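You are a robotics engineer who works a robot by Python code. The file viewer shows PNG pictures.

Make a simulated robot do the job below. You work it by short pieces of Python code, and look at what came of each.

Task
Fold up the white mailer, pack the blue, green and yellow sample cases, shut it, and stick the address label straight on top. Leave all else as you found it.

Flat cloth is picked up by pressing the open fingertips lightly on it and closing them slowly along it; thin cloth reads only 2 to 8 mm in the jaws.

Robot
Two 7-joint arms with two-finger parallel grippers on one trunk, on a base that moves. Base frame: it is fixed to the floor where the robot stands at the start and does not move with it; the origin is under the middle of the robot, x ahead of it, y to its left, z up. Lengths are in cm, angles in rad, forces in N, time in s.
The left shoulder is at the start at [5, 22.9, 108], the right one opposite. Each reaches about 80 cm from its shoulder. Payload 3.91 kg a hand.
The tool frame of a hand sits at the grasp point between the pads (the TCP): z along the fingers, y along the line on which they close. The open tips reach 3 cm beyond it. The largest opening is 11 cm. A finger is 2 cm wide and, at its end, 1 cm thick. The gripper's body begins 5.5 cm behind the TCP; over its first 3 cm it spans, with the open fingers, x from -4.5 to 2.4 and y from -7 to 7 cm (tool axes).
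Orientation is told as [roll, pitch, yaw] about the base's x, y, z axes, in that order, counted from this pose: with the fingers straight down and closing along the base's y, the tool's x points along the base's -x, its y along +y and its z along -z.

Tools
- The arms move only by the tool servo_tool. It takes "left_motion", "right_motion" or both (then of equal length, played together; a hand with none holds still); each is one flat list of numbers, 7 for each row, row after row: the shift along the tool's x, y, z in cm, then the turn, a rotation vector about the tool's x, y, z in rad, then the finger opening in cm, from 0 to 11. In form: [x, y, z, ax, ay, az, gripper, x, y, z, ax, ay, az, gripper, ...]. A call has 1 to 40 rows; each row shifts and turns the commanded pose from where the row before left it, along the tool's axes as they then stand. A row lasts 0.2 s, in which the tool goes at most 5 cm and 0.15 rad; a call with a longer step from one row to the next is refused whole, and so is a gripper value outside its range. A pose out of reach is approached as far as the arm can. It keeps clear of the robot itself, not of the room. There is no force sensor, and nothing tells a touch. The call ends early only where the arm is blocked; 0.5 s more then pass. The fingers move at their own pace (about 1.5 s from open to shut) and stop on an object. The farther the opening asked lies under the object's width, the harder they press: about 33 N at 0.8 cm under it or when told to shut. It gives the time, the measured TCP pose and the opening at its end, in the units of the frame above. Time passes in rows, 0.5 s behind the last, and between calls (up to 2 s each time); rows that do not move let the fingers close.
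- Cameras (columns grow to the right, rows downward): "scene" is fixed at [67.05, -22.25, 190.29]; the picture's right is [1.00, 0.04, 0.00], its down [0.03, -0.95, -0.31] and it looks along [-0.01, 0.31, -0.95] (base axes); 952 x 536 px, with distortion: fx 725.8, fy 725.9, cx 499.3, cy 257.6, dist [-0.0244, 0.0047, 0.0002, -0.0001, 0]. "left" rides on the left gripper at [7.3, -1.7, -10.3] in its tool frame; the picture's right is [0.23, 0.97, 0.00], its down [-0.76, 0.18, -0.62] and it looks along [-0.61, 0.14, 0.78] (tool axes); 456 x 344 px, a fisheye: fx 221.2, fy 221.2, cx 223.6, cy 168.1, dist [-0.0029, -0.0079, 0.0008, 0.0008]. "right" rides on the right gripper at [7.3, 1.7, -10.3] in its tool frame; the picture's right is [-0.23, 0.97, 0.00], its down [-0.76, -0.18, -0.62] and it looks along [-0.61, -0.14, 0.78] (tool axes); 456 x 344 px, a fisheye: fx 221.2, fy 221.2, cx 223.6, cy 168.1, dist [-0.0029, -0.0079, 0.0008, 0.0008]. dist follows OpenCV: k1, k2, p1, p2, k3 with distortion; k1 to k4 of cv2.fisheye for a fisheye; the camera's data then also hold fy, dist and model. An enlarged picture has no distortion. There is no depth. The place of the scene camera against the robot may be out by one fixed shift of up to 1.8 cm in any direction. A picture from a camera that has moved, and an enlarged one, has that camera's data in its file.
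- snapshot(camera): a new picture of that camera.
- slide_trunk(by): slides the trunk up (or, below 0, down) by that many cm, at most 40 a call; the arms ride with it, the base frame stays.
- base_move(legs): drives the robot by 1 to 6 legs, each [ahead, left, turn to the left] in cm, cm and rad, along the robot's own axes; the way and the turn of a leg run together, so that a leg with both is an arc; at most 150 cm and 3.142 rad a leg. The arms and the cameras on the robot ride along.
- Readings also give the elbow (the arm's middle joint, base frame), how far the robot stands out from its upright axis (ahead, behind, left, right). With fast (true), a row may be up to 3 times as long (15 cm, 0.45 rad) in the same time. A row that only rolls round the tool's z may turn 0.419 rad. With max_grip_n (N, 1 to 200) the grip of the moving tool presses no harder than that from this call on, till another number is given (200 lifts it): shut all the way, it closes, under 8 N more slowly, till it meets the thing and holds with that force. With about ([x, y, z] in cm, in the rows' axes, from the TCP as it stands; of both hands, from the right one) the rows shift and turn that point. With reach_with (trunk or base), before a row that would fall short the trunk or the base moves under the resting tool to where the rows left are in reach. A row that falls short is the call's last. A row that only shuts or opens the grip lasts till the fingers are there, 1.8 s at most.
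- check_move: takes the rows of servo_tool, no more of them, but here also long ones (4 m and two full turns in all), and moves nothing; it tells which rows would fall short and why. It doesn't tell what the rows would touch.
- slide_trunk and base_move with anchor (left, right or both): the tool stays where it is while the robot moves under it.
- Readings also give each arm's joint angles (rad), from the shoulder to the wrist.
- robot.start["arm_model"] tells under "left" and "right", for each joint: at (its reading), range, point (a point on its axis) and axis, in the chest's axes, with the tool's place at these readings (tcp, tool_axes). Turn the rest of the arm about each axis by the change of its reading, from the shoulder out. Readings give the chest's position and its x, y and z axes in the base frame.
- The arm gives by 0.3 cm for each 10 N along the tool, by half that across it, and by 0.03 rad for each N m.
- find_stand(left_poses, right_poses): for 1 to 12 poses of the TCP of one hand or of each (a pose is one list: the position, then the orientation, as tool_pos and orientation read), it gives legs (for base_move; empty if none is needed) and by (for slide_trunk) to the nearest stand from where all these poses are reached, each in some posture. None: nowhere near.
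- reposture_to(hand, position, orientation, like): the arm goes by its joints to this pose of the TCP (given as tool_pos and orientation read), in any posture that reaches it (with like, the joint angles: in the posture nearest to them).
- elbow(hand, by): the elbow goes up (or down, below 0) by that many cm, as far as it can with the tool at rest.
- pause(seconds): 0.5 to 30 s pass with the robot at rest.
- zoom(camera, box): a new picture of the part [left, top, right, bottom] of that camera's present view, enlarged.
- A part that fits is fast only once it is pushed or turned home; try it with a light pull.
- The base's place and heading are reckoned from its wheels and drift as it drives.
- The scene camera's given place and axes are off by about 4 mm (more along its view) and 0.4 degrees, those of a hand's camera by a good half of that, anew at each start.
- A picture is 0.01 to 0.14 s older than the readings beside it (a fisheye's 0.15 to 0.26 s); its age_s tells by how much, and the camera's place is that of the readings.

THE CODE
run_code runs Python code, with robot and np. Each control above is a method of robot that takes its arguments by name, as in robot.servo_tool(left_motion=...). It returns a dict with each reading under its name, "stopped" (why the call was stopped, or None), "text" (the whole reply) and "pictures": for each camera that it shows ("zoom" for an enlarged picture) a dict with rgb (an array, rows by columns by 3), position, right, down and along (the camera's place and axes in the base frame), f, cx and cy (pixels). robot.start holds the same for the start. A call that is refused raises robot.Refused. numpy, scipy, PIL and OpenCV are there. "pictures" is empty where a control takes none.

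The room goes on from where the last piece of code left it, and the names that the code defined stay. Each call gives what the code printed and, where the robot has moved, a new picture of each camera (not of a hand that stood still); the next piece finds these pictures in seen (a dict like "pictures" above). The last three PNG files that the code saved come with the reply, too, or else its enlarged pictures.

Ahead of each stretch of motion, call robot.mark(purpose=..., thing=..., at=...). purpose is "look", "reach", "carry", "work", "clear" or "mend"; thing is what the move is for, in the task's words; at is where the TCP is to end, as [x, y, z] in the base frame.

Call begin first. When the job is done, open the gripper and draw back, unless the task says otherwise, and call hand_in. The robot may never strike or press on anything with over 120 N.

Request:
begin()

```text
The code runs in /workdir/runs/start0.
time: 0.0
left_tool_pos: [50.49, 22.14, 107.29]
left_orientation: [0.0, -0.002, 0.001]
left_width: 11.0
left_joint angles: [1.934, 0.677, -1.543, 1.41, -1.325, 1.864, -2.367]
left_elbow: [28.82, 40.69, 116.99]
right_tool_pos: [38.76, -15.41, 107.4]
right_orientation: [0.0, 0.0, 0.001]
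right_width: 11.03
right_joint angles: [1.744, 0.674, -1.162, 1.881, -1.258, 2.011, -1.834]
right_elbow: [30.03, -40.74, 113.25]
trunk travel left (down, up): [-30.0, 20.3]
robot x, y, heading: [0.37, 0.16, 0.001]
stands out: [55.3, 29.5, 47.1, 47.6]
chest position: [0.12, -0.03, 107.89]
chest axes: [[1.0, 0.0, 0.0], [0.0, 1.0, 0.0], [0.0, 0.0, 1.0]]
at 0 s; pictures: scene, right, left
```

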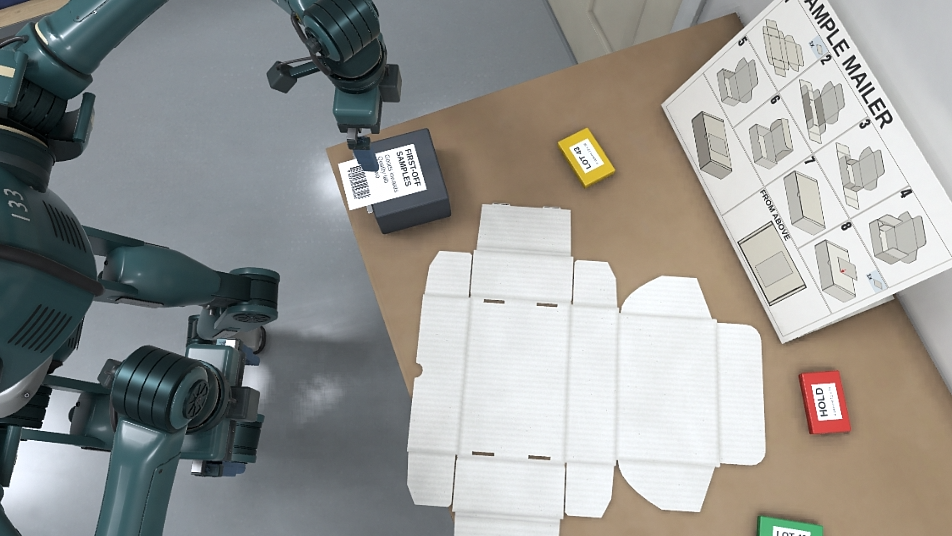

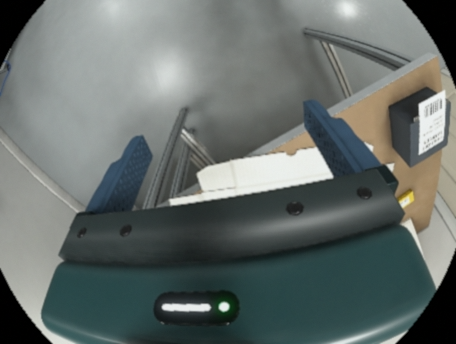

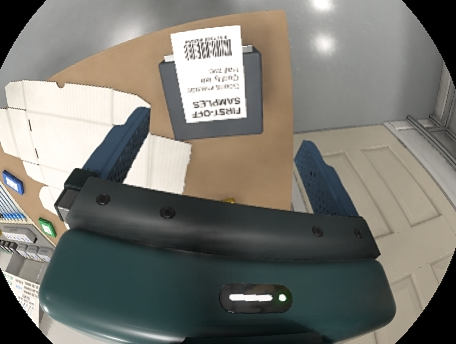

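```python
import numpy as np, cv2, json
from PIL import Image
print(robot.start.keys())
for k,v in robot.start.items():
    if k not in ('pictures','text'): print(k, v)
for c,p in robot.start['pictures'].items():
    print(c, {k:(v if k!='rgb' else v.shape) for k,v in p.items()})
z=robot.zoom(camera='scene', box=[660,0,952,350])
print(z['text'])
p=z['pictures']['zoom']; print({k:(v if k!='rgb' else v.shape) for k,v in p.items()})
Image.fromarray(p['rgb']).save('z1.png')
```

```text
dict_keys(['stopped', 'text', 'time', 'left_tool_pos', 'left_orientation', 'left_width', 'left_joint angles', 'left_elbow', 'right_tool_pos', 'right_orientation', 'right_width', 'right_joint angles', 'right_elbow', 'trunk travel left (down, up)', 'robot x, y, heading', 'stands out', 'chest position', 'chest axes', 'pictures', 'arm_model'])
stopped None
time 0.0
left_tool_pos [50.49, 22.14, 107.29]
left_orientation [0.0, -0.002, 0.001]
left_width 11.0
left_joint angles [1.934, 0.677, -1.543, 1.41, -1.325, 1.864, -2.367]
left_elbow [28.82, 40.69, 116.99]
right_tool_pos [38.76, -15.41, 107.4]
right_orientation [0.0, 0.0, 0.001]
right_width 11.03
right_joint angles [1.744, 0.674, -1.162, 1.881, -1.258, 2.011, -1.834]
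right_elbow [30.03, -40.74, 113.25]
trunk travel left (down, up) [-30.0, 20.3]
robot x, y, heading [0.37, 0.16, 0.001]
stands out [55.3, 29.5, 47.1, 47.6]
chest position [0.12, -0.03, 107.89]
chest axes [[1.0, 0.0, 0.0], [0.0, 1.0, 0.0], [0.0, 0.0, 1.0]]
arm_model {'left': {'at': [1.93417, 0.67736, -1.54305, 1.41058, -1.32453, 1.86454, -2.36667], 'range': [[-1.15192, 2.96706], [-0.40143, 2.56563], [-2.56563, 2.56563], [0.03491, 2.51327], [-2.86234, 2.86234], [-2.00713, 2.00713], [-3.00197, 3.00197]], 'point': [[5.0, 16.46, 0.0], [5.0, 22.9, 0.0], [11.77, 28.73, 2.58], [28.73, 40.77, 9.08], [36.56, 35.84, 12.33], [50.52, 22.19, 18.24], [50.52, 22.19, 12.74]], 'axis': [[0.0, -1.0, 0.0], [-0.3554, 0.0, 0.9347], [-0.7283, -0.6268, -0.2769], [0.3716, -0.0217, -0.9282], [-0.6846, 0.6689, -0.2897], [0.6987, 0.7154, 0.0004], [-0.0004, -0.0001, 1.0]], 'slides': [False, False, False, False, False, False, False], 'tcp': [50.53, 22.2, -0.76], 'tool_axes': [[-1.0, -0.0013, -0.0004], [-0.0013, 1.0, 0.0001], [0.0004, 0.0001, -1.0]]}, 'right': {'at': [1.74411, 0.673, -1.16256, 1.88094, -1.25873, 2.00992, -1.83504], 'range': [[-1.15192, 2.96706], [-0.40143, 2.56563], [-2.56563, 2.56563], [0.03491, 2.51327], [-2.86234, 2.86234], [-2.00713, 2.00713], [-3.00197, 3.00197]], 'point': [[5.0, -16.46, 0.0], [5.0, -22.9, 0.0], [12.16, -28.7, 1.25], [29.87, -40.79, 5.16], [33.91, -33.15, 9.8], [38.73, -15.33, 18.47], [38.73, -15.33, 12.97]], 'axis': [[0.0, -1.0, 0.0], [0.1724, 0.0, -0.985], [0.7702, -0.6234, 0.1348], [-0.4021, -0.3105, 0.8614], [0.2364, 0.8737, 0.4252], [-0.9653, 0.2612, 0.0], [0.0, 0.0, -1.0]], 'slides': [False, False, False, False, False, False, False], 'tcp': [38.73, -15.33, -0.53], 'tool_axes': [[-1.0, 0.0, 0.0], [0.0, 1.0, 0.0], [0.0, 0.0, -1.0]]}}
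scene {'position': array([ 67.05, -22.25, 190.29]), 'right': array([0.9994, 0.0354, 0.    ]), 'down': array([ 0.0336, -0.9505, -0.3088]), 'along': array([-0.0109,  0.3087, -0.9511]), 'f': 725.8, 'cx': 499.3, 'cy': 257.6, 'fy': 725.9, 'dist': array([-0.0244,  0.0047,  0.0002, -0.0001,  0.    ]), 'model': 'radial', 'age_s': 0.027, 'rgb': (536, 952, 3)}
right {'position': array([ 31.47, -13.57, 117.69]), 'right': array([0.2258, 0.9742, 0.0013]), 'down': array([ 0.7618, -0.1775,  0.623 ]), 'along': array([ 0.6072, -0.1397, -0.7821]), 'f': 221.2, 'cx': 223.6, 'cy': 168.1, 'fy': 221.2, 'dist': array([-0.0029, -0.0079,  0.0008,  0.0008]), 'model': 'fisheye', 'age_s': 0.195, 'rgb': (344, 456, 3)}
left {'position': array([ 43.12,  20.49, 117.66]), 'right': array([-2.296e-01,  9.732e-01, -7.000e-04]), 'down': array([0.7608, 0.1798, 0.6236]), 'along': array([ 0.607 ,  0.1427, -0.7817]), 'f': 221.2, 'cx': 223.6, 'cy': 168.1, 'fy': 221.2, 'dist': array([-0.0029, -0.0079,  0.0008,  0.0008]), 'model': 'fisheye', 'age_s': 0.172, 'rgb': (344, 456, 3)}
1.52 times; it has an f, cx and cy of its own
{'position': array([ 67.05, -22.25, 190.29]), 'right': array([0.9994, 0.0354, 0.    ]), 'down': array([ 0.0336, -0.9505, -0.3088]), 'along': array([-0.0109,  0.3087, -0.9511]), 'f': 1100.4, 'cx': 184.6, 'cy': 395.2, 'age_s': 0.027, 'rgb': (537, 952, 3)}
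at 0 s; pictures: z1.png
```

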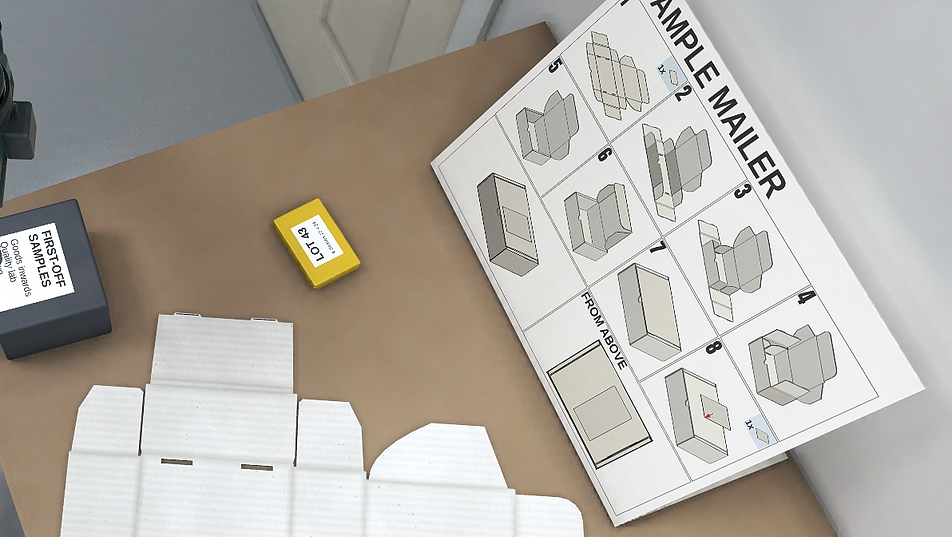

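```python
def zoom(box,cam='scene',name=None,rot=0):
    z=robot.zoom(camera=cam, box=box)
    p=z['pictures']['zoom']
    if name:
        im=Image.fromarray(p['rgb'])
        if rot: im=im.rotate(rot,expand=True,resample=Image.BICUBIC)
        im.save(name)
    return p
pa=zoom([745,10,905,150],name='a.png',rot=58)
pb=zoom([790,130,950,280],name='b.png',rot=58)
pc=zoom([670,45,830,190],name='c.png',rot=58)
```

```text
at 0 s; pictures: a.png, b.png, c.png
```

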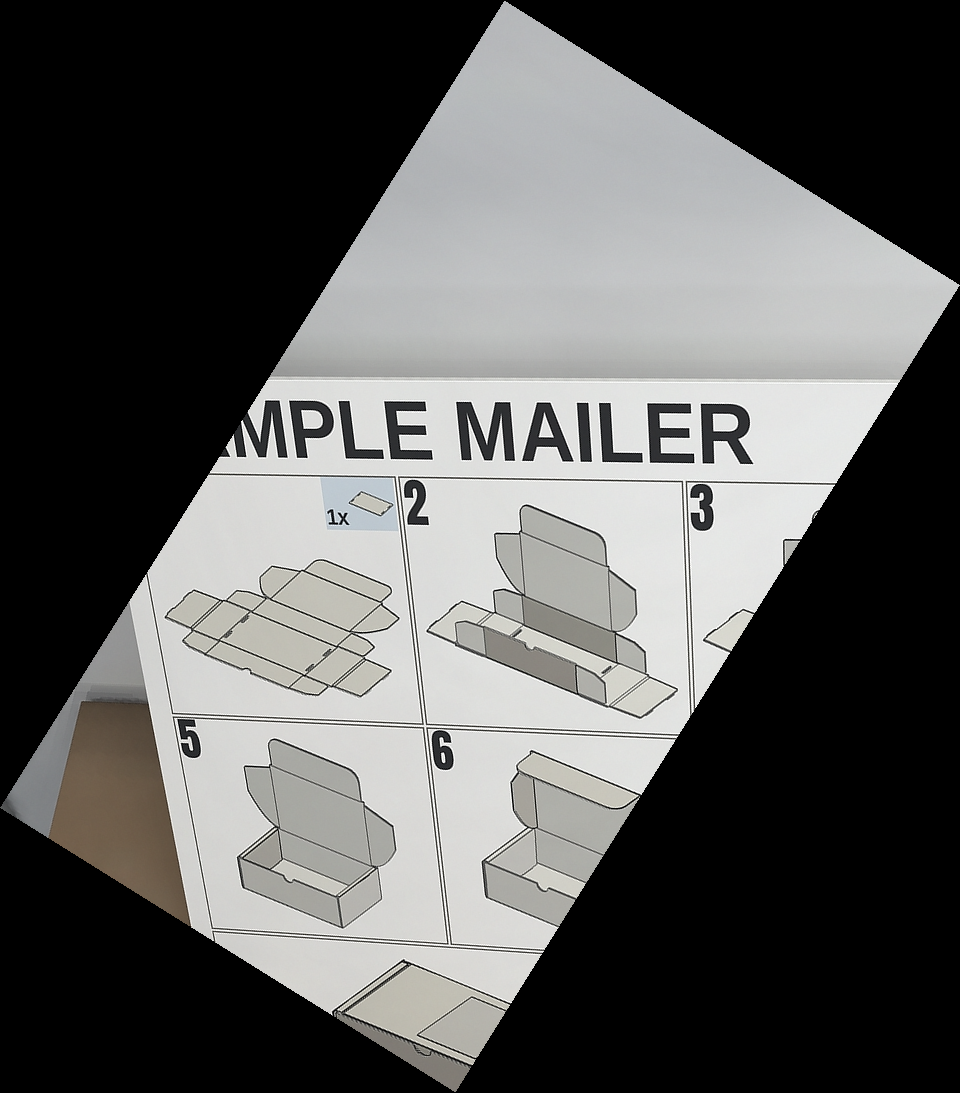

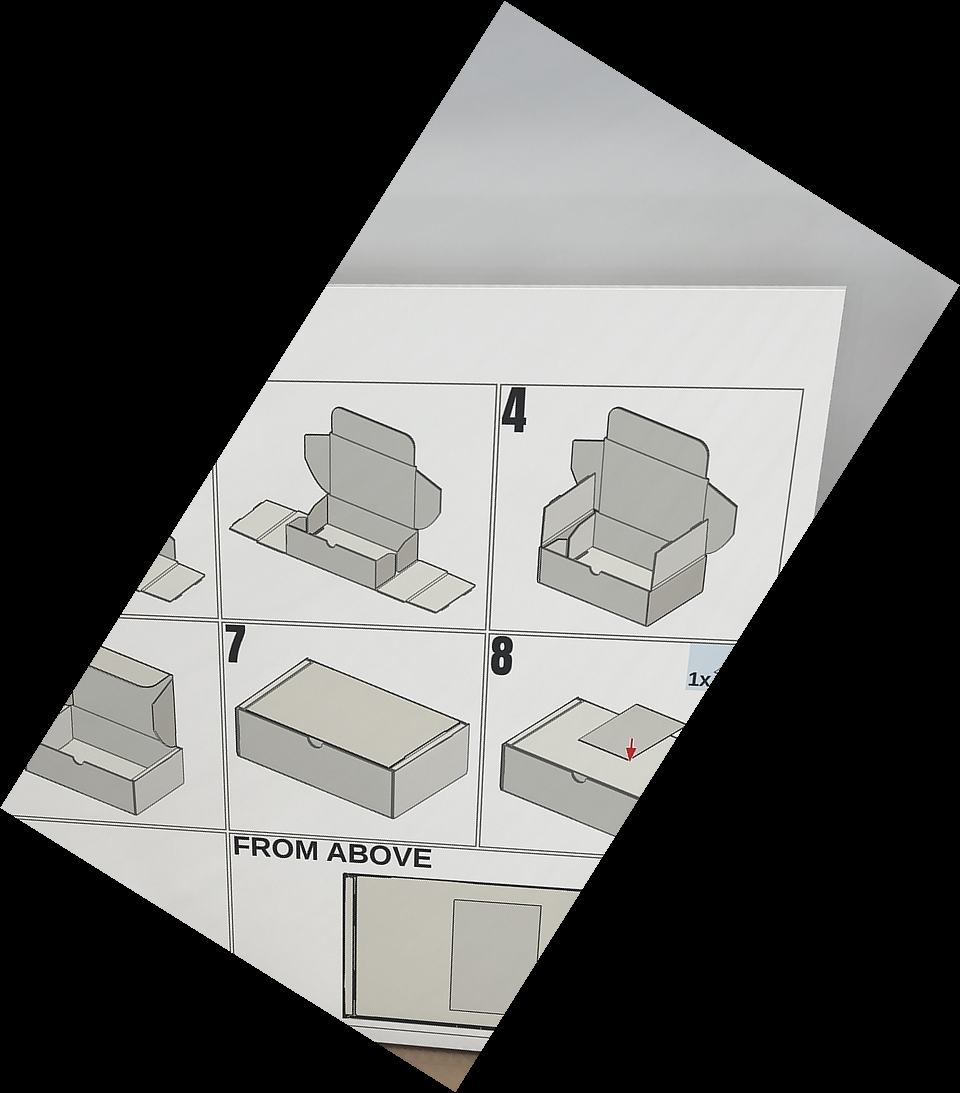

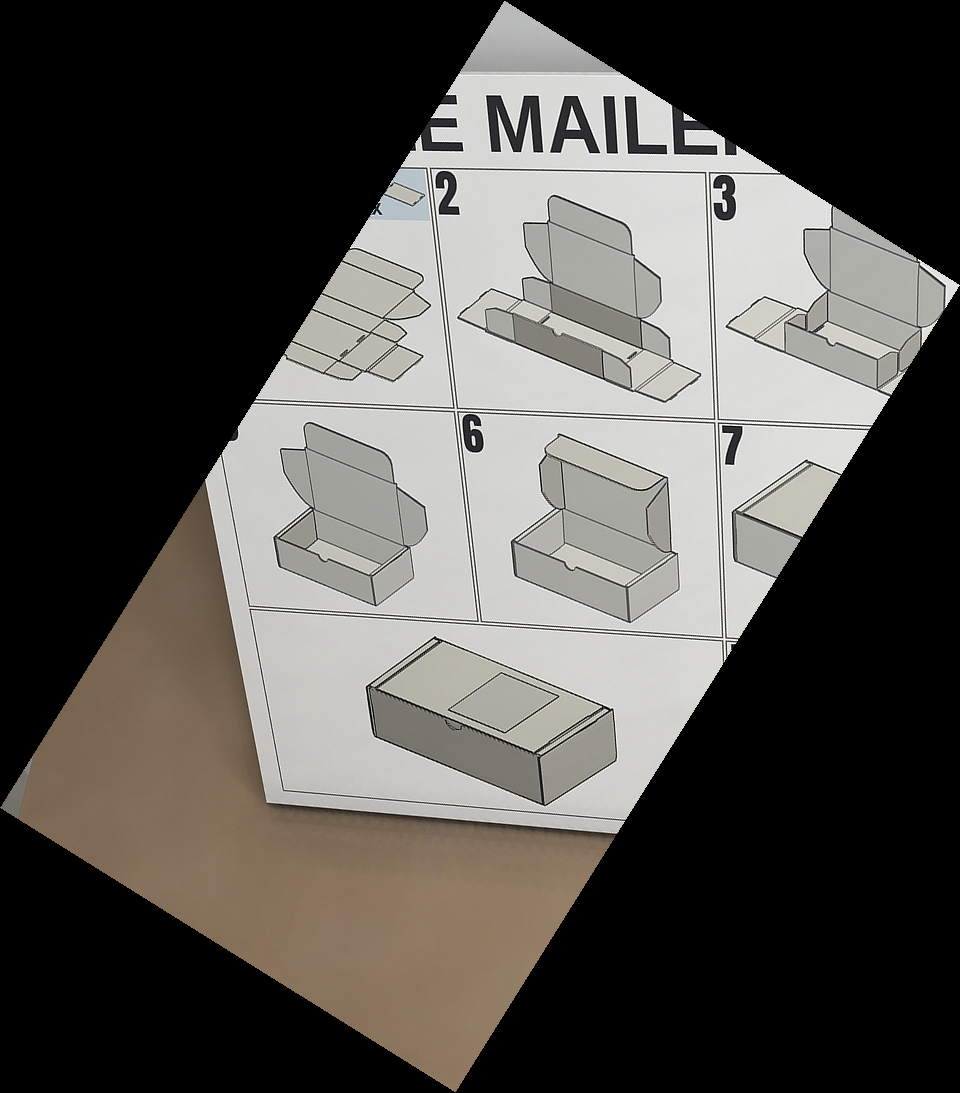

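```python
pa=zoom([720,165,900,320],name='a.png',rot=58)
pb=zoom([390,190,790,536],name='b.png')
pc=zoom([320,110,480,245],name='c.png')
```

```text
at 0 s; pictures: a.png, b.png, c.png
```

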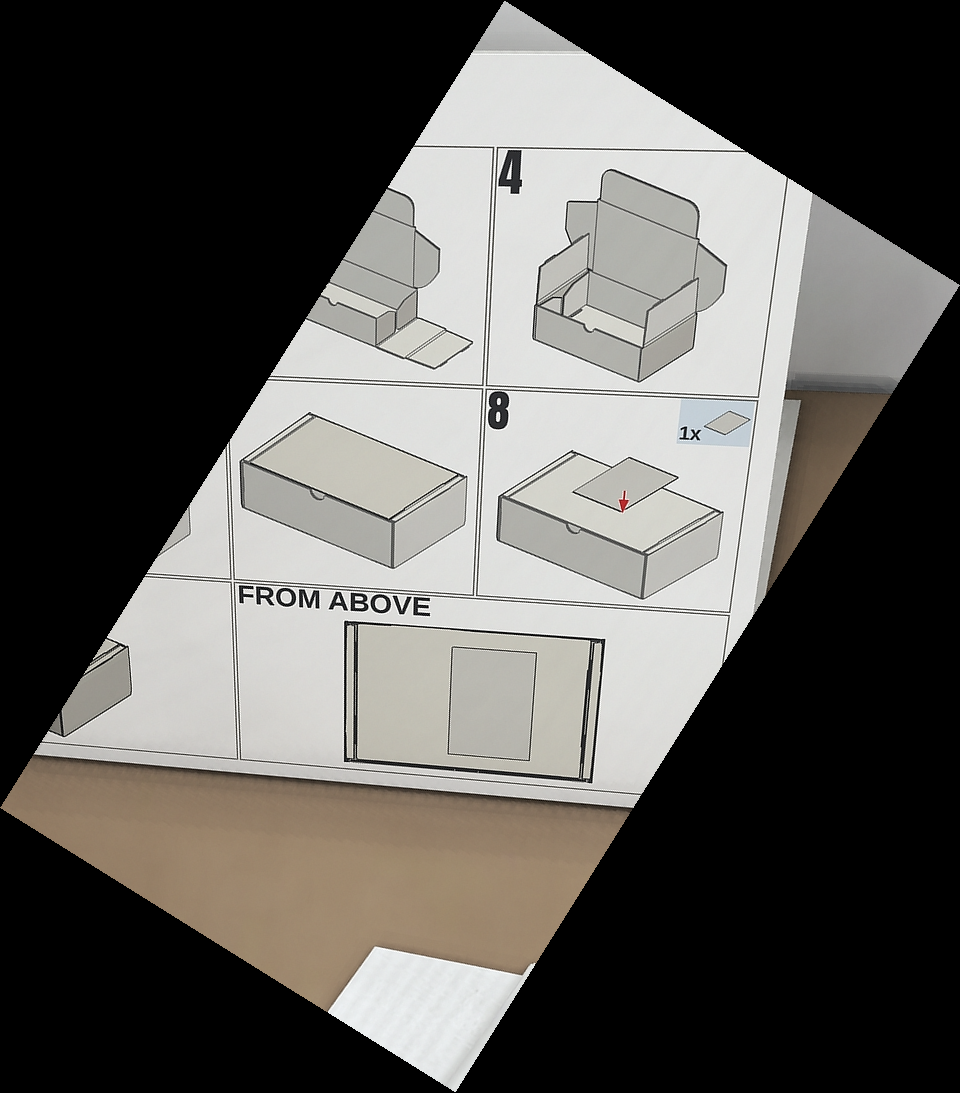

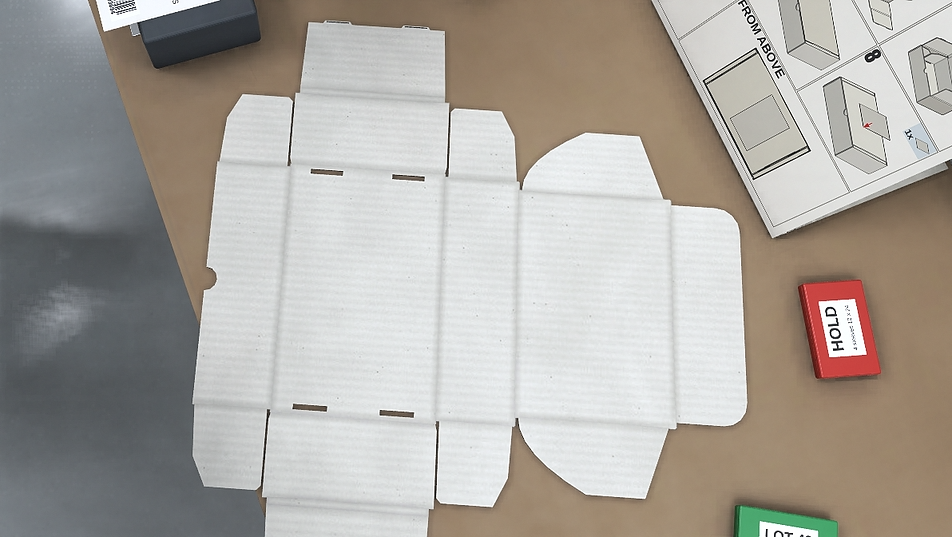

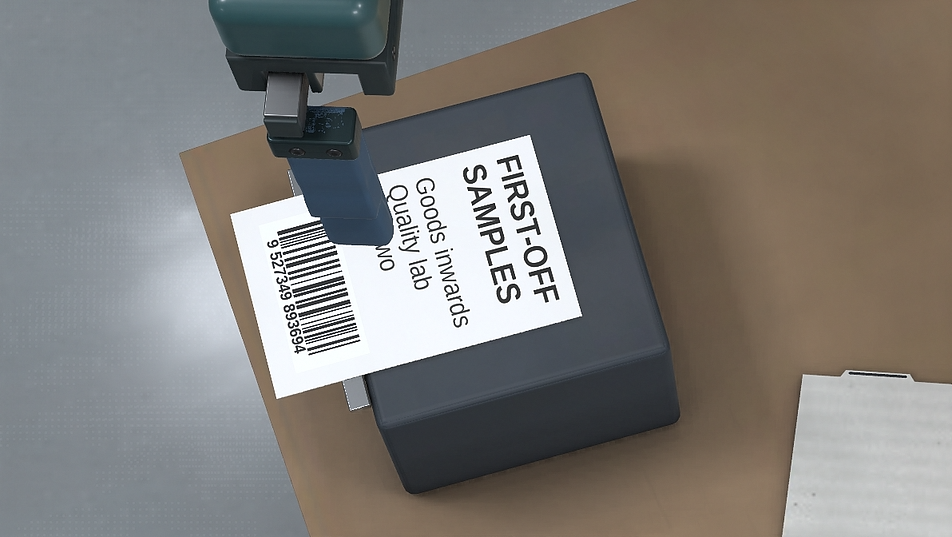

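```python
pL=zoom([0,0,300,230],cam='left',name='a.png')
pR=zoom([150,40,456,270],cam='right',name='b.png')
pL2=zoom([0,130,130,300],cam='left',name='c.png')
for p in (pL,pR,pL2): print({k:(v if k!='rgb' else v.shape) for k,v in p.items()})
```

```text
{'position': array([ 43.12,  20.49, 117.66]), 'right': array([-2.296e-01,  9.732e-01, -7.000e-04]), 'down': array([0.7608, 0.1798, 0.6236]), 'along': array([ 0.607 ,  0.1427, -0.7817]), 'f': 174.0, 'cx': 372.9, 'cy': 372.9, 'age_s': 0.172, 'rgb': (456, 456, 3)}
{'position': array([ 31.47, -13.57, 117.69]), 'right': array([0.2258, 0.9742, 0.0013]), 'down': array([ 0.7618, -0.1775,  0.623 ]), 'along': array([ 0.6072, -0.1397, -0.7821]), 'f': 106.3, 'cx': 227.8, 'cy': 227.8, 'age_s': 0.195, 'rgb': (456, 456, 3)}
{'position': array([ 43.12,  20.49, 117.66]), 'right': array([-2.296e-01,  9.732e-01, -7.000e-04]), 'down': array([0.7608, 0.1798, 0.6236]), 'along': array([ 0.607 ,  0.1427, -0.7817]), 'f': 187.8, 'cx': 402.6, 'cy': 53.1, 'age_s': 0.172, 'rgb': (456, 456, 3)}
at 0 s; pictures: a.png, b.png, c.png
```

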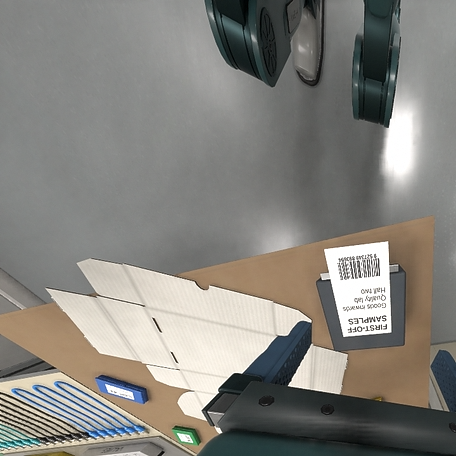

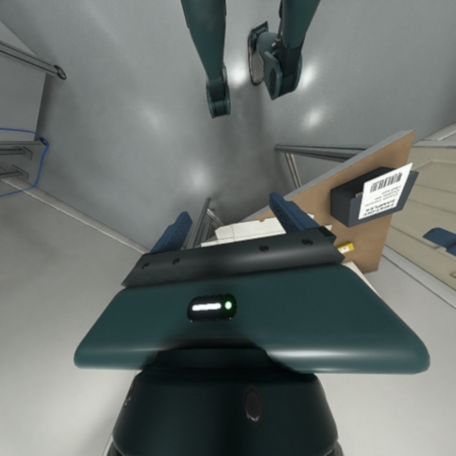

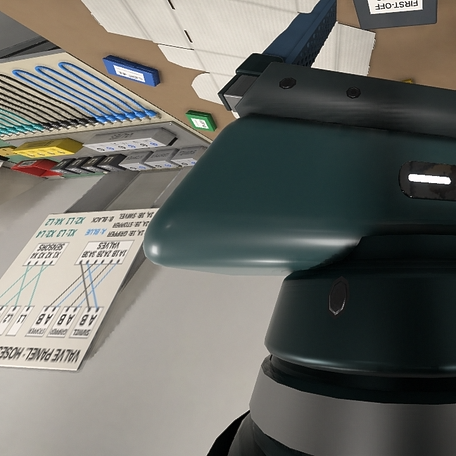

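```python
def ray(p,u,v):
    m=p.get('model',None)
    f=p['f']; fy=p.get('fy',f)
    if m is None or 'dist' not in p:
        x=(u-p['cx'])/f; y=(v-p['cy'])/fy
    else:
        K=np.array([[f,0,p['cx']],[0,fy,p['cy']],[0,0,1.]])
        pts=np.array([[[u,v]]],float)
        if m=='fisheye':
            xd=(u-p['cx'])/f; yd=(v-p['cy'])/fy; td=np.hypot(xd,yd); k=p['dist']; t=td
            for _ in range(20):
                t-= (t*(1+k[0]*t**2+k[1]*t**4+k[2]*t**6+k[3]*t**8)-td)/(1+3*k[0]*t**2+5*k[1]*t**4+7*k[2]*t**6+9*k[3]*t**8)
            s=np.sin(t)/max(td,1e-9)
            d=xd*s*p['right']+yd*s*p['down']+np.cos(t)*p['along']
            return np.array(p['position'],float), d/np.linalg.norm(d)
        x,y=cv2.undistortPoints(pts,K,np.array(p['dist'],float))[0,0]
    d=x*p['right']+y*p['down']+p['along']
    return np.array(p['position'],float), d/np.linalg.norm(d)
def proj(p,X):
    X=np.array(X,float)-p['position']; x,y,z=X@p['right'],X@p['down'],X@p['along']
    m=p.get('model',None); f=p['f']; fy=p.get('fy',f)
    if m is None or 'dist' not in p: return np.array([p['cx']+f*x/z,p['cy']+fy*y/z])
    k=p['dist']
    if m=='fisheye':
        r=np.hypot(x,y); t=np.arctan2(r,z); td=t*(1+k[0]*t**2+k[1]*t**4+k[2]*t**6+k[3]*t**8)
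        return np.array([p['cx']+f*td*x/r,p['cy']+fy*td*y/r])
    x/=z;y/=z;r2=x*x+y*y;s=1+k[0]*r2+k[1]*r2*r2+k[4]*r2**3
    return np.array([p['cx']+f*(x*s+2*k[2]*x*y+k[3]*(r2+2*x*x)),p['cy']+fy*(y*s+k[2]*(r2+2*y*y)+2*k[3]*x*y)])
def onz(p,u,v,z):
    o,d=ray(p,u,v); return o+d*(z-o[2])/d[2]
def tri(obs):
    A=np.zeros((3,3));b=np.zeros(3);rs=[]
    for p,u,v in obs:
        o,d=ray(p,u,v); M=np.eye(3)-np.outer(d,d); A+=M;b+=M@o; rs.append((o,M))
    X=np.linalg.solve(A,b)
    return X,[float(np.linalg.norm(M@(X-o))) for o,M in rs]
np.set_printoptions(precision=2,suppress=True,linewidth=160)
def big(p,name,s=2):
    im=Image.fromarray(p['rgb']); im.resize((im.width*s,im.height*s),Image.LANCZOS).save(name)
L1=zoom([155,0,300,145],cam='left'); big(L1,'a.png')
L2=zoom([0,70,130,200],cam='left'); big(L2,'b.png')
R1=zoom([330,50,456,176],cam='right'); big(R1,'c.png')
for p in (L1,L2,R1): print({k:(v if k!='rgb' else v.shape) for k,v in p.items()})
```

```text
{'position': array([ 43.12,  20.49, 117.66]), 'right': array([-0.23,  0.97, -0.  ]), 'down': array([0.76, 0.18, 0.62]), 'along': array([ 0.61,  0.14, -0.78]), 'f': 501.3, 'cx': 214.8, 'cy': 508.4, 'age_s': 0.172, 'rgb': (456, 456, 3)}
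{'position': array([ 43.12,  20.49, 117.66]), 'right': array([-0.23,  0.97, -0.  ]), 'down': array([0.76, 0.18, 0.62]), 'along': array([ 0.61,  0.14, -0.78]), 'f': 319.6, 'cx': 601.1, 'cy': 322.1, 'age_s': 0.172, 'rgb': (456, 456, 3)}
{'position': array([ 31.47, -13.57, 117.69]), 'right': array([0.23, 0.97, 0.  ]), 'down': array([ 0.76, -0.18,  0.62]), 'along': array([ 0.61, -0.14, -0.78]), 'f': 206.8, 'cx': 12.4, 'cy': 443.3, 'age_s': 0.195, 'rgb': (456, 456, 3)}
at 0 s; pictures: a.png, b.png, c.png
```

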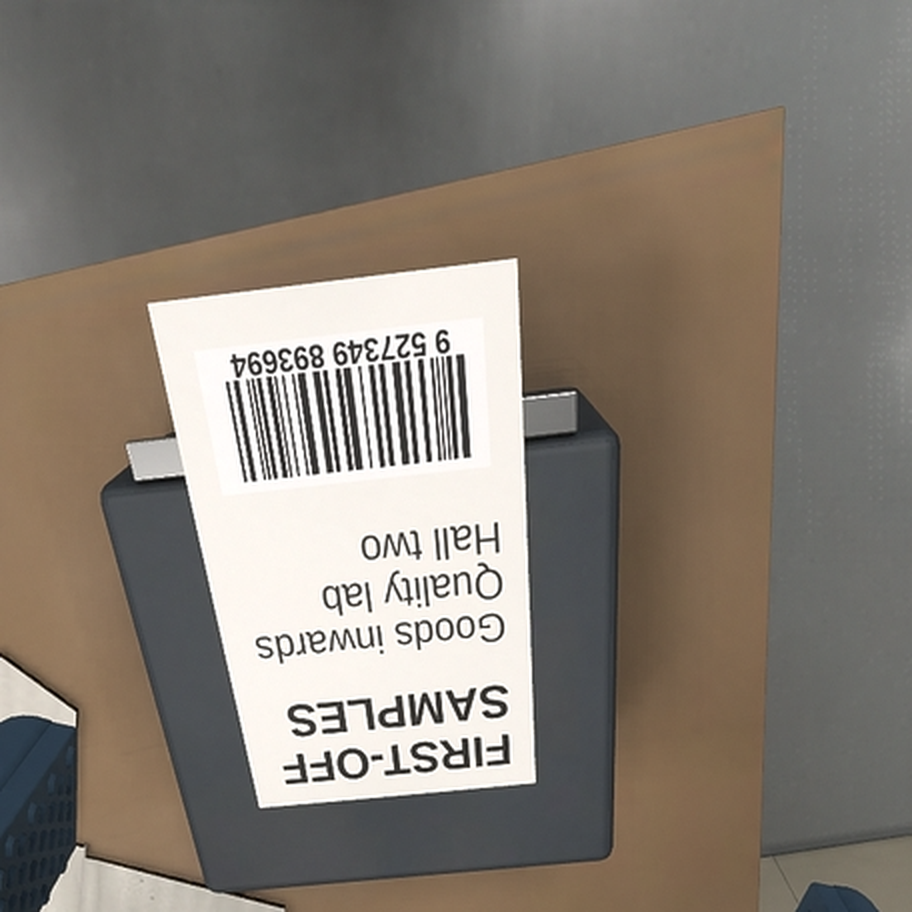

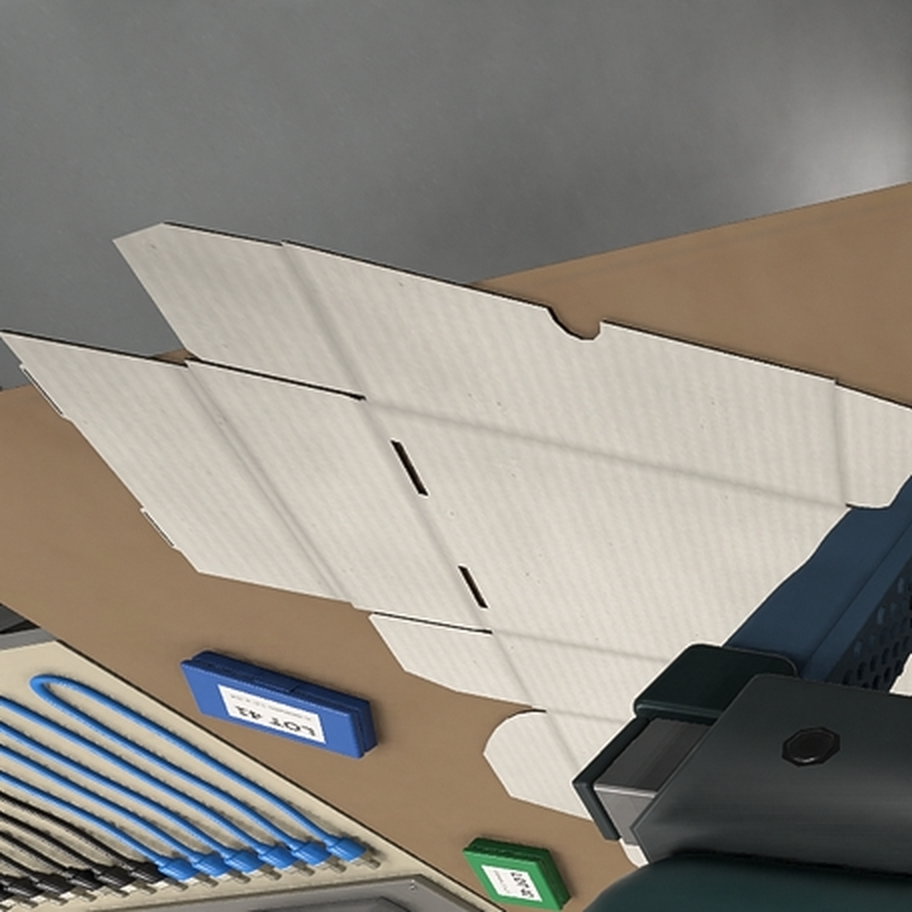

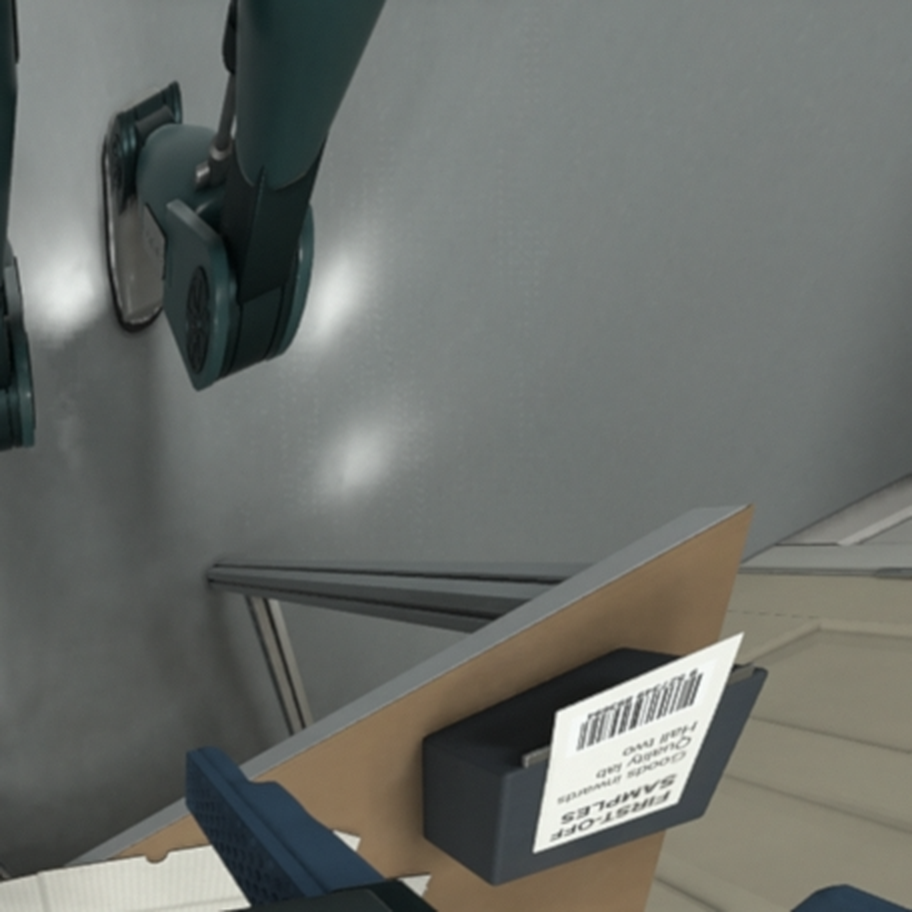

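```python
def h(U,V,s=2): return ((U+.5)/s-.5,(V+.5)/s-.5)
pts={'corner':[(785,106),(752,505),(180,153)],
'A':[(517,258),(743,633),(230,213)],
'B':[(148,303),(556,712),(277,398)],
'C':[(258,808),(533,852),(582,316)],
'D':[(536,783),(679,802),(530,135)]}
for k,(a,b,c) in pts.items():
    o=[(L1,*h(*a)),(R1,*h(*b)),(pc,*c)]
    print(k,'LR',*tri(o[:2]),'LS',*tri([o[0],o[2]]),'all',*tri(o))
# blank points
S1=pb
bp={'notchR':[(548,308),(204,289)],'notchL':[(602,322),(208,267)],'slitRF':[(364,398),(269,410)],'slitRB':[(492,632),(437,422)],'slot1a':[(396,441),(293,407)],'slot1b':[(424,494),(327,408)],'earRF':[(113,240),(204,486)],'earRF2':[(163,223),(193,456)], 'slitLF':[(846,505),(290,165)]}
for k,(a,c) in bp.items():
    print(k,*tri([(L2,*h(*a)),(S1,*c)]))
```

```text
corner LR [38.91 28.44 84.81] [0.1799132459249025, 0.17991324592489052] LS [39.47 26.55 91.3 ] [0.49340221787544636, 0.49340221787544464] all [38.46 28.38 85.55] [0.7213839208397337, 0.5259387028770253, 1.1264104392215437]
A LR [43.16 22.37 92.47] [0.18534974298342863, 0.18534974298341897] LS [42.92 21.77 96.36] [0.4704315639892603, 0.470431563989263] all [42.67 22.34 93.2 ] [0.670383715134787, 0.5747108031280366, 1.034323338893959]
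B LR [45.62 15.2  92.33] [0.1900311493335632, 0.19003114933355908] LS [45.04 15.36 94.74] [0.573572845219217, 0.5735728452192234] all [45.06 15.24 93.08] [0.662279664768063, 0.5999301835416517, 0.958778371449572]
C LR [56.41 18.83 92.52] [0.1411612379853407, 0.14116123798530897] LS [55.29 18.81 94.67] [0.16472608511044942, 0.16472608511041056] all [55.64 18.75 93.35] [0.4371384679942301, 0.672037791533792, 0.7235429064777033]
D LR [53.87 26.   92.69] [0.14842526661476826, 0.14842526661475966] LS [52.89 25.43 95.33] [0.04591562309372931, 0.04591562309372868] all [53.23 25.82 93.49] [0.41560446251931826, 0.6165175143763146, 0.7628234177601898]
notchR [54.97 -6.6  86.37] [0.6825258509185255, 0.6825258509185324]
notchL [55.14 -4.54 86.27] [0.633884784630596, 0.6338847846305966]
slitRF [ 61.56 -17.17  86.  ] [0.7019875896554391, 0.7019875896554388]
slitRB [ 76.56 -17.63  85.85] [0.603617552994809, 0.6036175529948012]
slot1a [ 63.69 -16.82  85.98] [0.6888681050749754, 0.6888681050749583]
slot1b [ 66.69 -16.81  86.04] [0.6250036666198916, 0.6250036666198809]
earRF [ 56.33 -23.87  85.99] [0.8223240624953132, 0.8223240624953089]
earRF2 [ 55.15 -21.4   85.95] [0.8025959201633146, 0.8025959201633094]
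slitLF [62.05  5.41 86.65] [0.3631248110259994, 0.3631248110260013]
at 0 s; pictures: none, as the robot has not moved
```

```python
from scipy.optimize import least_squares
from scipy.spatial.transform import Rotation as Rot
def adj(p,sh,rv=(0,0,0)):
    q=dict(p); R=Rot.from_rotvec(rv).as_matrix()
    q['position']=np.array(p['position'])+np.array(sh)
    for k in ('right','down','along'): q[k]=R@p[k]
    return q
obs=[]
for k,(a,b,c) in pts.items(): obs.append((k,[('L',L1,*h(*a)),('R',R1,*h(*b)),('S',pc,*c)]))
for k,(a,c) in bp.items(): obs.append((k,[('L',L2,*h(*a)),('S',S1,*c)]))
def fit(obs,flat,verbose=True):
    def cams(x): return {'S':(x[0:3],x[3:6]),'L':(x[6:9],x[9:12]),'R':(x[12:15],x[15:18])}
    def res(x):
        C=cams(x); r=[]
        for k,o in obs:
            oo=[(adj(p,*C[c]),u,v) for c,p,u,v in o]
            X,_=tri(oo)
            for p,u,v in oo:
                o_,d=ray(p,u,v); e=(X-o_)-d*((X-o_)@d); r+=list(e/0.08)
            if k in flat: r.append((X[2]-x[18]-flat[k])/0.15)
        r+=list(x[0:3]/1.1)+list(x[3:6]/0.005)+list(x[6:9]/0.17)+list(x[9:12]/0.004)+list(x[12:15]/0.17)+list(x[15:18]/0.004)
        return np.array(r)
    x0=np.zeros(19); x0[18]=85
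    s=least_squares(res,x0)
    C=cams(s.x)
    if verbose:
        print('cost',s.cost,'table',s.x[18]); 
        for c in C: print(c,C[c][0],C[c][1]*1000)
        for k,o in obs: print(k,*[np.array(t) for t in tri([(adj(p,*C[c]),u,v) for c,p,u,v in o])])
        print('sd',np.sqrt(np.diag(np.linalg.inv(s.jac.T@s.jac)))[[0,1,2,18]])
    return C,s.x[18]
flat={k:0.3 for k in bp}; flat['corner']=0
CAM,ZT=fit(obs,flat)
```

```text
cost 4.444204945510224 table 84.72148119928968
S [ 1.19 -0.25 -0.8 ] [-1.54 -3.85  3.12]
L [-0.12  0.04  0.02] [ 0.98  0.74 -2.56]
R [ 0.09 -0.04 -0.01] [-1.12 -0.57 -1.97]
corner [38.94 28.48 84.75] [0.01 0.02 0.02]
A [43.19 22.4  92.4 ] [0.02 0.01 0.01]
B [45.63 15.19 92.26] [0.03 0.02 0.02]
C [56.48 18.8  92.4 ] [0.01 0.02 0.02]
D [54.   26.04 92.5 ] [0.02 0.04 0.05]
notchR [55.86 -7.3  85.1 ] [0. 0.]
notchL [56.04 -5.22 84.92] [0.02 0.02]
slitRF [ 62.51 -17.93  85.01] [0. 0.]
slitRB [ 77.71 -18.35  84.97] [0.04 0.04]
slot1a [ 64.67 -17.57  84.99] [0.01 0.01]
slot1b [ 67.71 -17.56  85.07] [0.02 0.02]
earRF [ 57.16 -24.62  85.08] [0.01 0.01]
earRF2 [ 55.97 -22.14  85.  ] [0. 0.]
slitLF [63.21  4.9  85.02] [0.05 0.05]
sd [0.49 0.5  0.67 0.32]
at 0 s; pictures: none, as the robot has not moved
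```

```python
def S(p): return adj(p,*CAM['S'])
def projv(p,X):
    X=X-p['position']; x,y,z=X@p['right'],X@p['down'],X@p['along']
    m=p.get('model',None); f=p['f']; fy=p.get('fy',f)
    if m is None or 'dist' not in p: return p['cx']+f*x/z,p['cy']+fy*y/z
    k=p['dist']
    if m=='fisheye':
        r=np.hypot(x,y)+1e-9; t=np.arctan2(r,z); td=t*(1+k[0]*t**2+k[1]*t**4+k[2]*t**6+k[3]*t**8)
        return p['cx']+f*td*x/r,p['cy']+fy*td*y/r
    x=x/z;y=y/z;r2=x*x+y*y;s=1+k[0]*r2+k[1]*r2*r2+k[4]*r2**3
    return p['cx']+f*(x*s+2*k[2]*x*y+k[3]*(r2+2*x*x)),p['cy']+fy*(y*s+k[2]*(r2+2*y*y)+2*k[3]*x*y)
def ortho(p,z,x0,x1,y0,y1,s=15,name=None,grid=5):
    xs=np.arange(x0,x1,1/s); ys=np.arange(y1,y0,-1/s)
    X,Y=np.meshgrid(xs,ys); P=np.stack([X,Y,np.full_like(X,z)],-1)
    u,v=projv(p,P)
    im=cv2.remap(p['rgb'],u.astype(np.float32),v.astype(np.float32),cv2.INTER_CUBIC)
    im=np.ascontiguousarray(im)
    if grid:
        ov=im.copy()
        for x in np.arange(np.ceil(x0/grid)*grid,x1,grid):
            c=int(round((x-x0)*s)); cv2.line(ov,(c,0),(c,im.shape[0]),(255,0,0),1); cv2.putText(im,'%g'%x,(c+2,12),0,0.4,(255,255,0),1); cv2.putText(ov,'%g'%x,(c+2,12),0,0.4,(255,255,0),1)
        for y in np.arange(np.ceil(y0/grid)*grid,y1,grid):
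            r=int(round((y1-y)*s)); cv2.line(ov,(0,r),(im.shape[1],r),(255,0,0),1); cv2.putText(im,'%g'%y,(2,r-2),0,0.4,(255,255,0),1); cv2.putText(ov,'%g'%y,(2,r-2),0,0.4,(255,255,0),1)
        im=cv2.addWeighted(im,0.7,ov,0.3,0)
    if name: Image.fromarray(im).save(name)
    return im
sc0=robot.start['pictures']['scene']
ortho(S(sc0),85.0,30,135,-35,55,s=10,name='a.png')
Z=[zoom(b) for b in ([400,195,600,310],[570,245,770,360],[400,421,600,536],[570,421,770,536])]
Image.fromarray(Z[0]['rgb']).save('b.png'); Image.fromarray(Z[1]['rgb']).save('c.png')
```

```text
at 0 s; pictures: a.png, b.png, c.png
```

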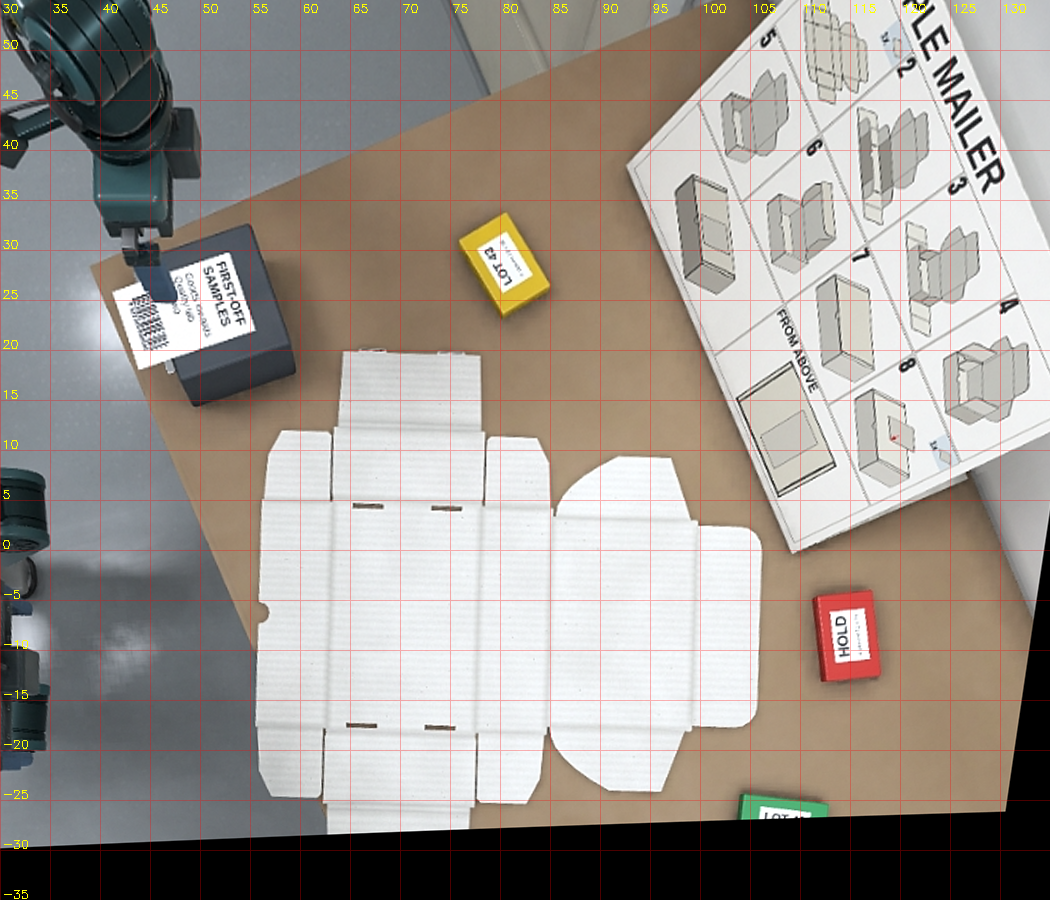

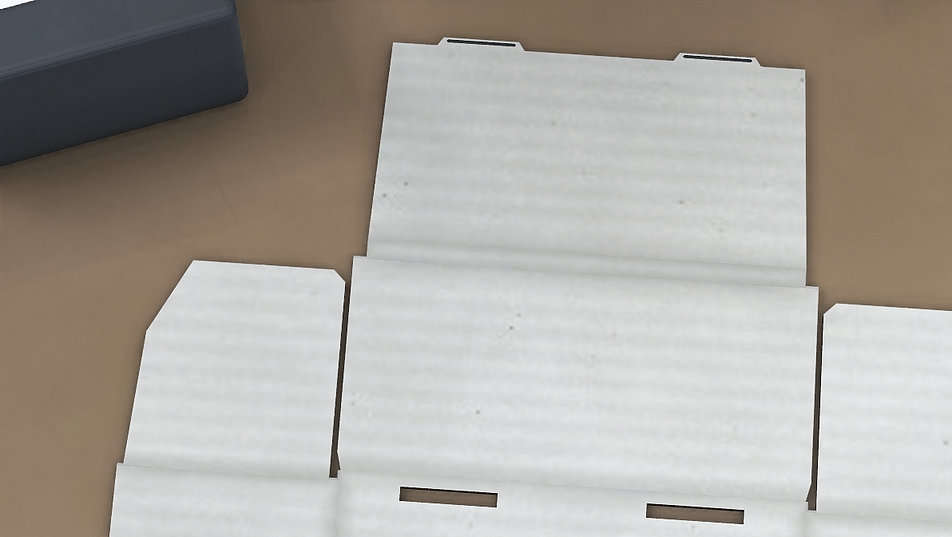

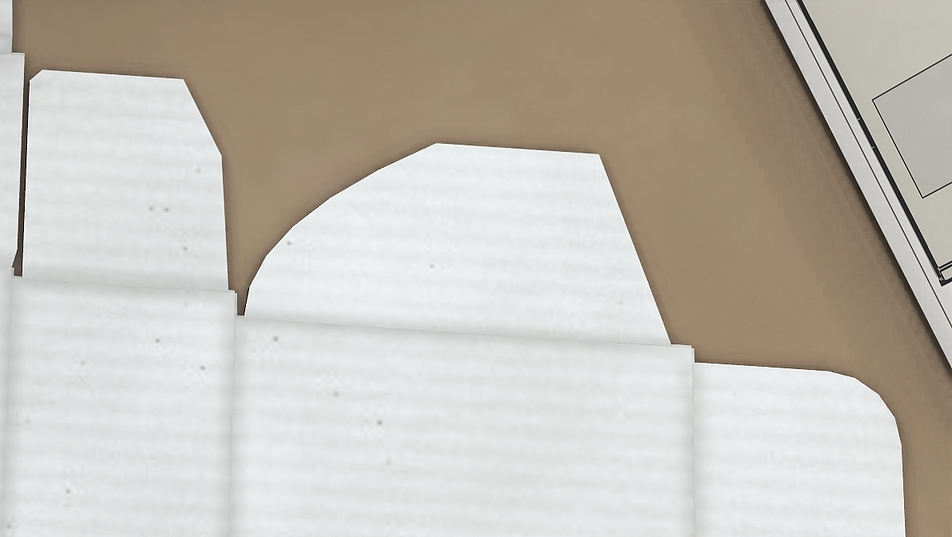

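```python
Image.fromarray(Z[2]['rgb']).save('a.png'); Image.fromarray(Z[3]['rgb']).save('b.png')
ortho(adj(robot.start['pictures']['left'],*CAM['L']),85.0,40,125,-70,10,s=11,name='c.png');
```

```text
at 0 s; pictures: a.png, b.png, c.png
```

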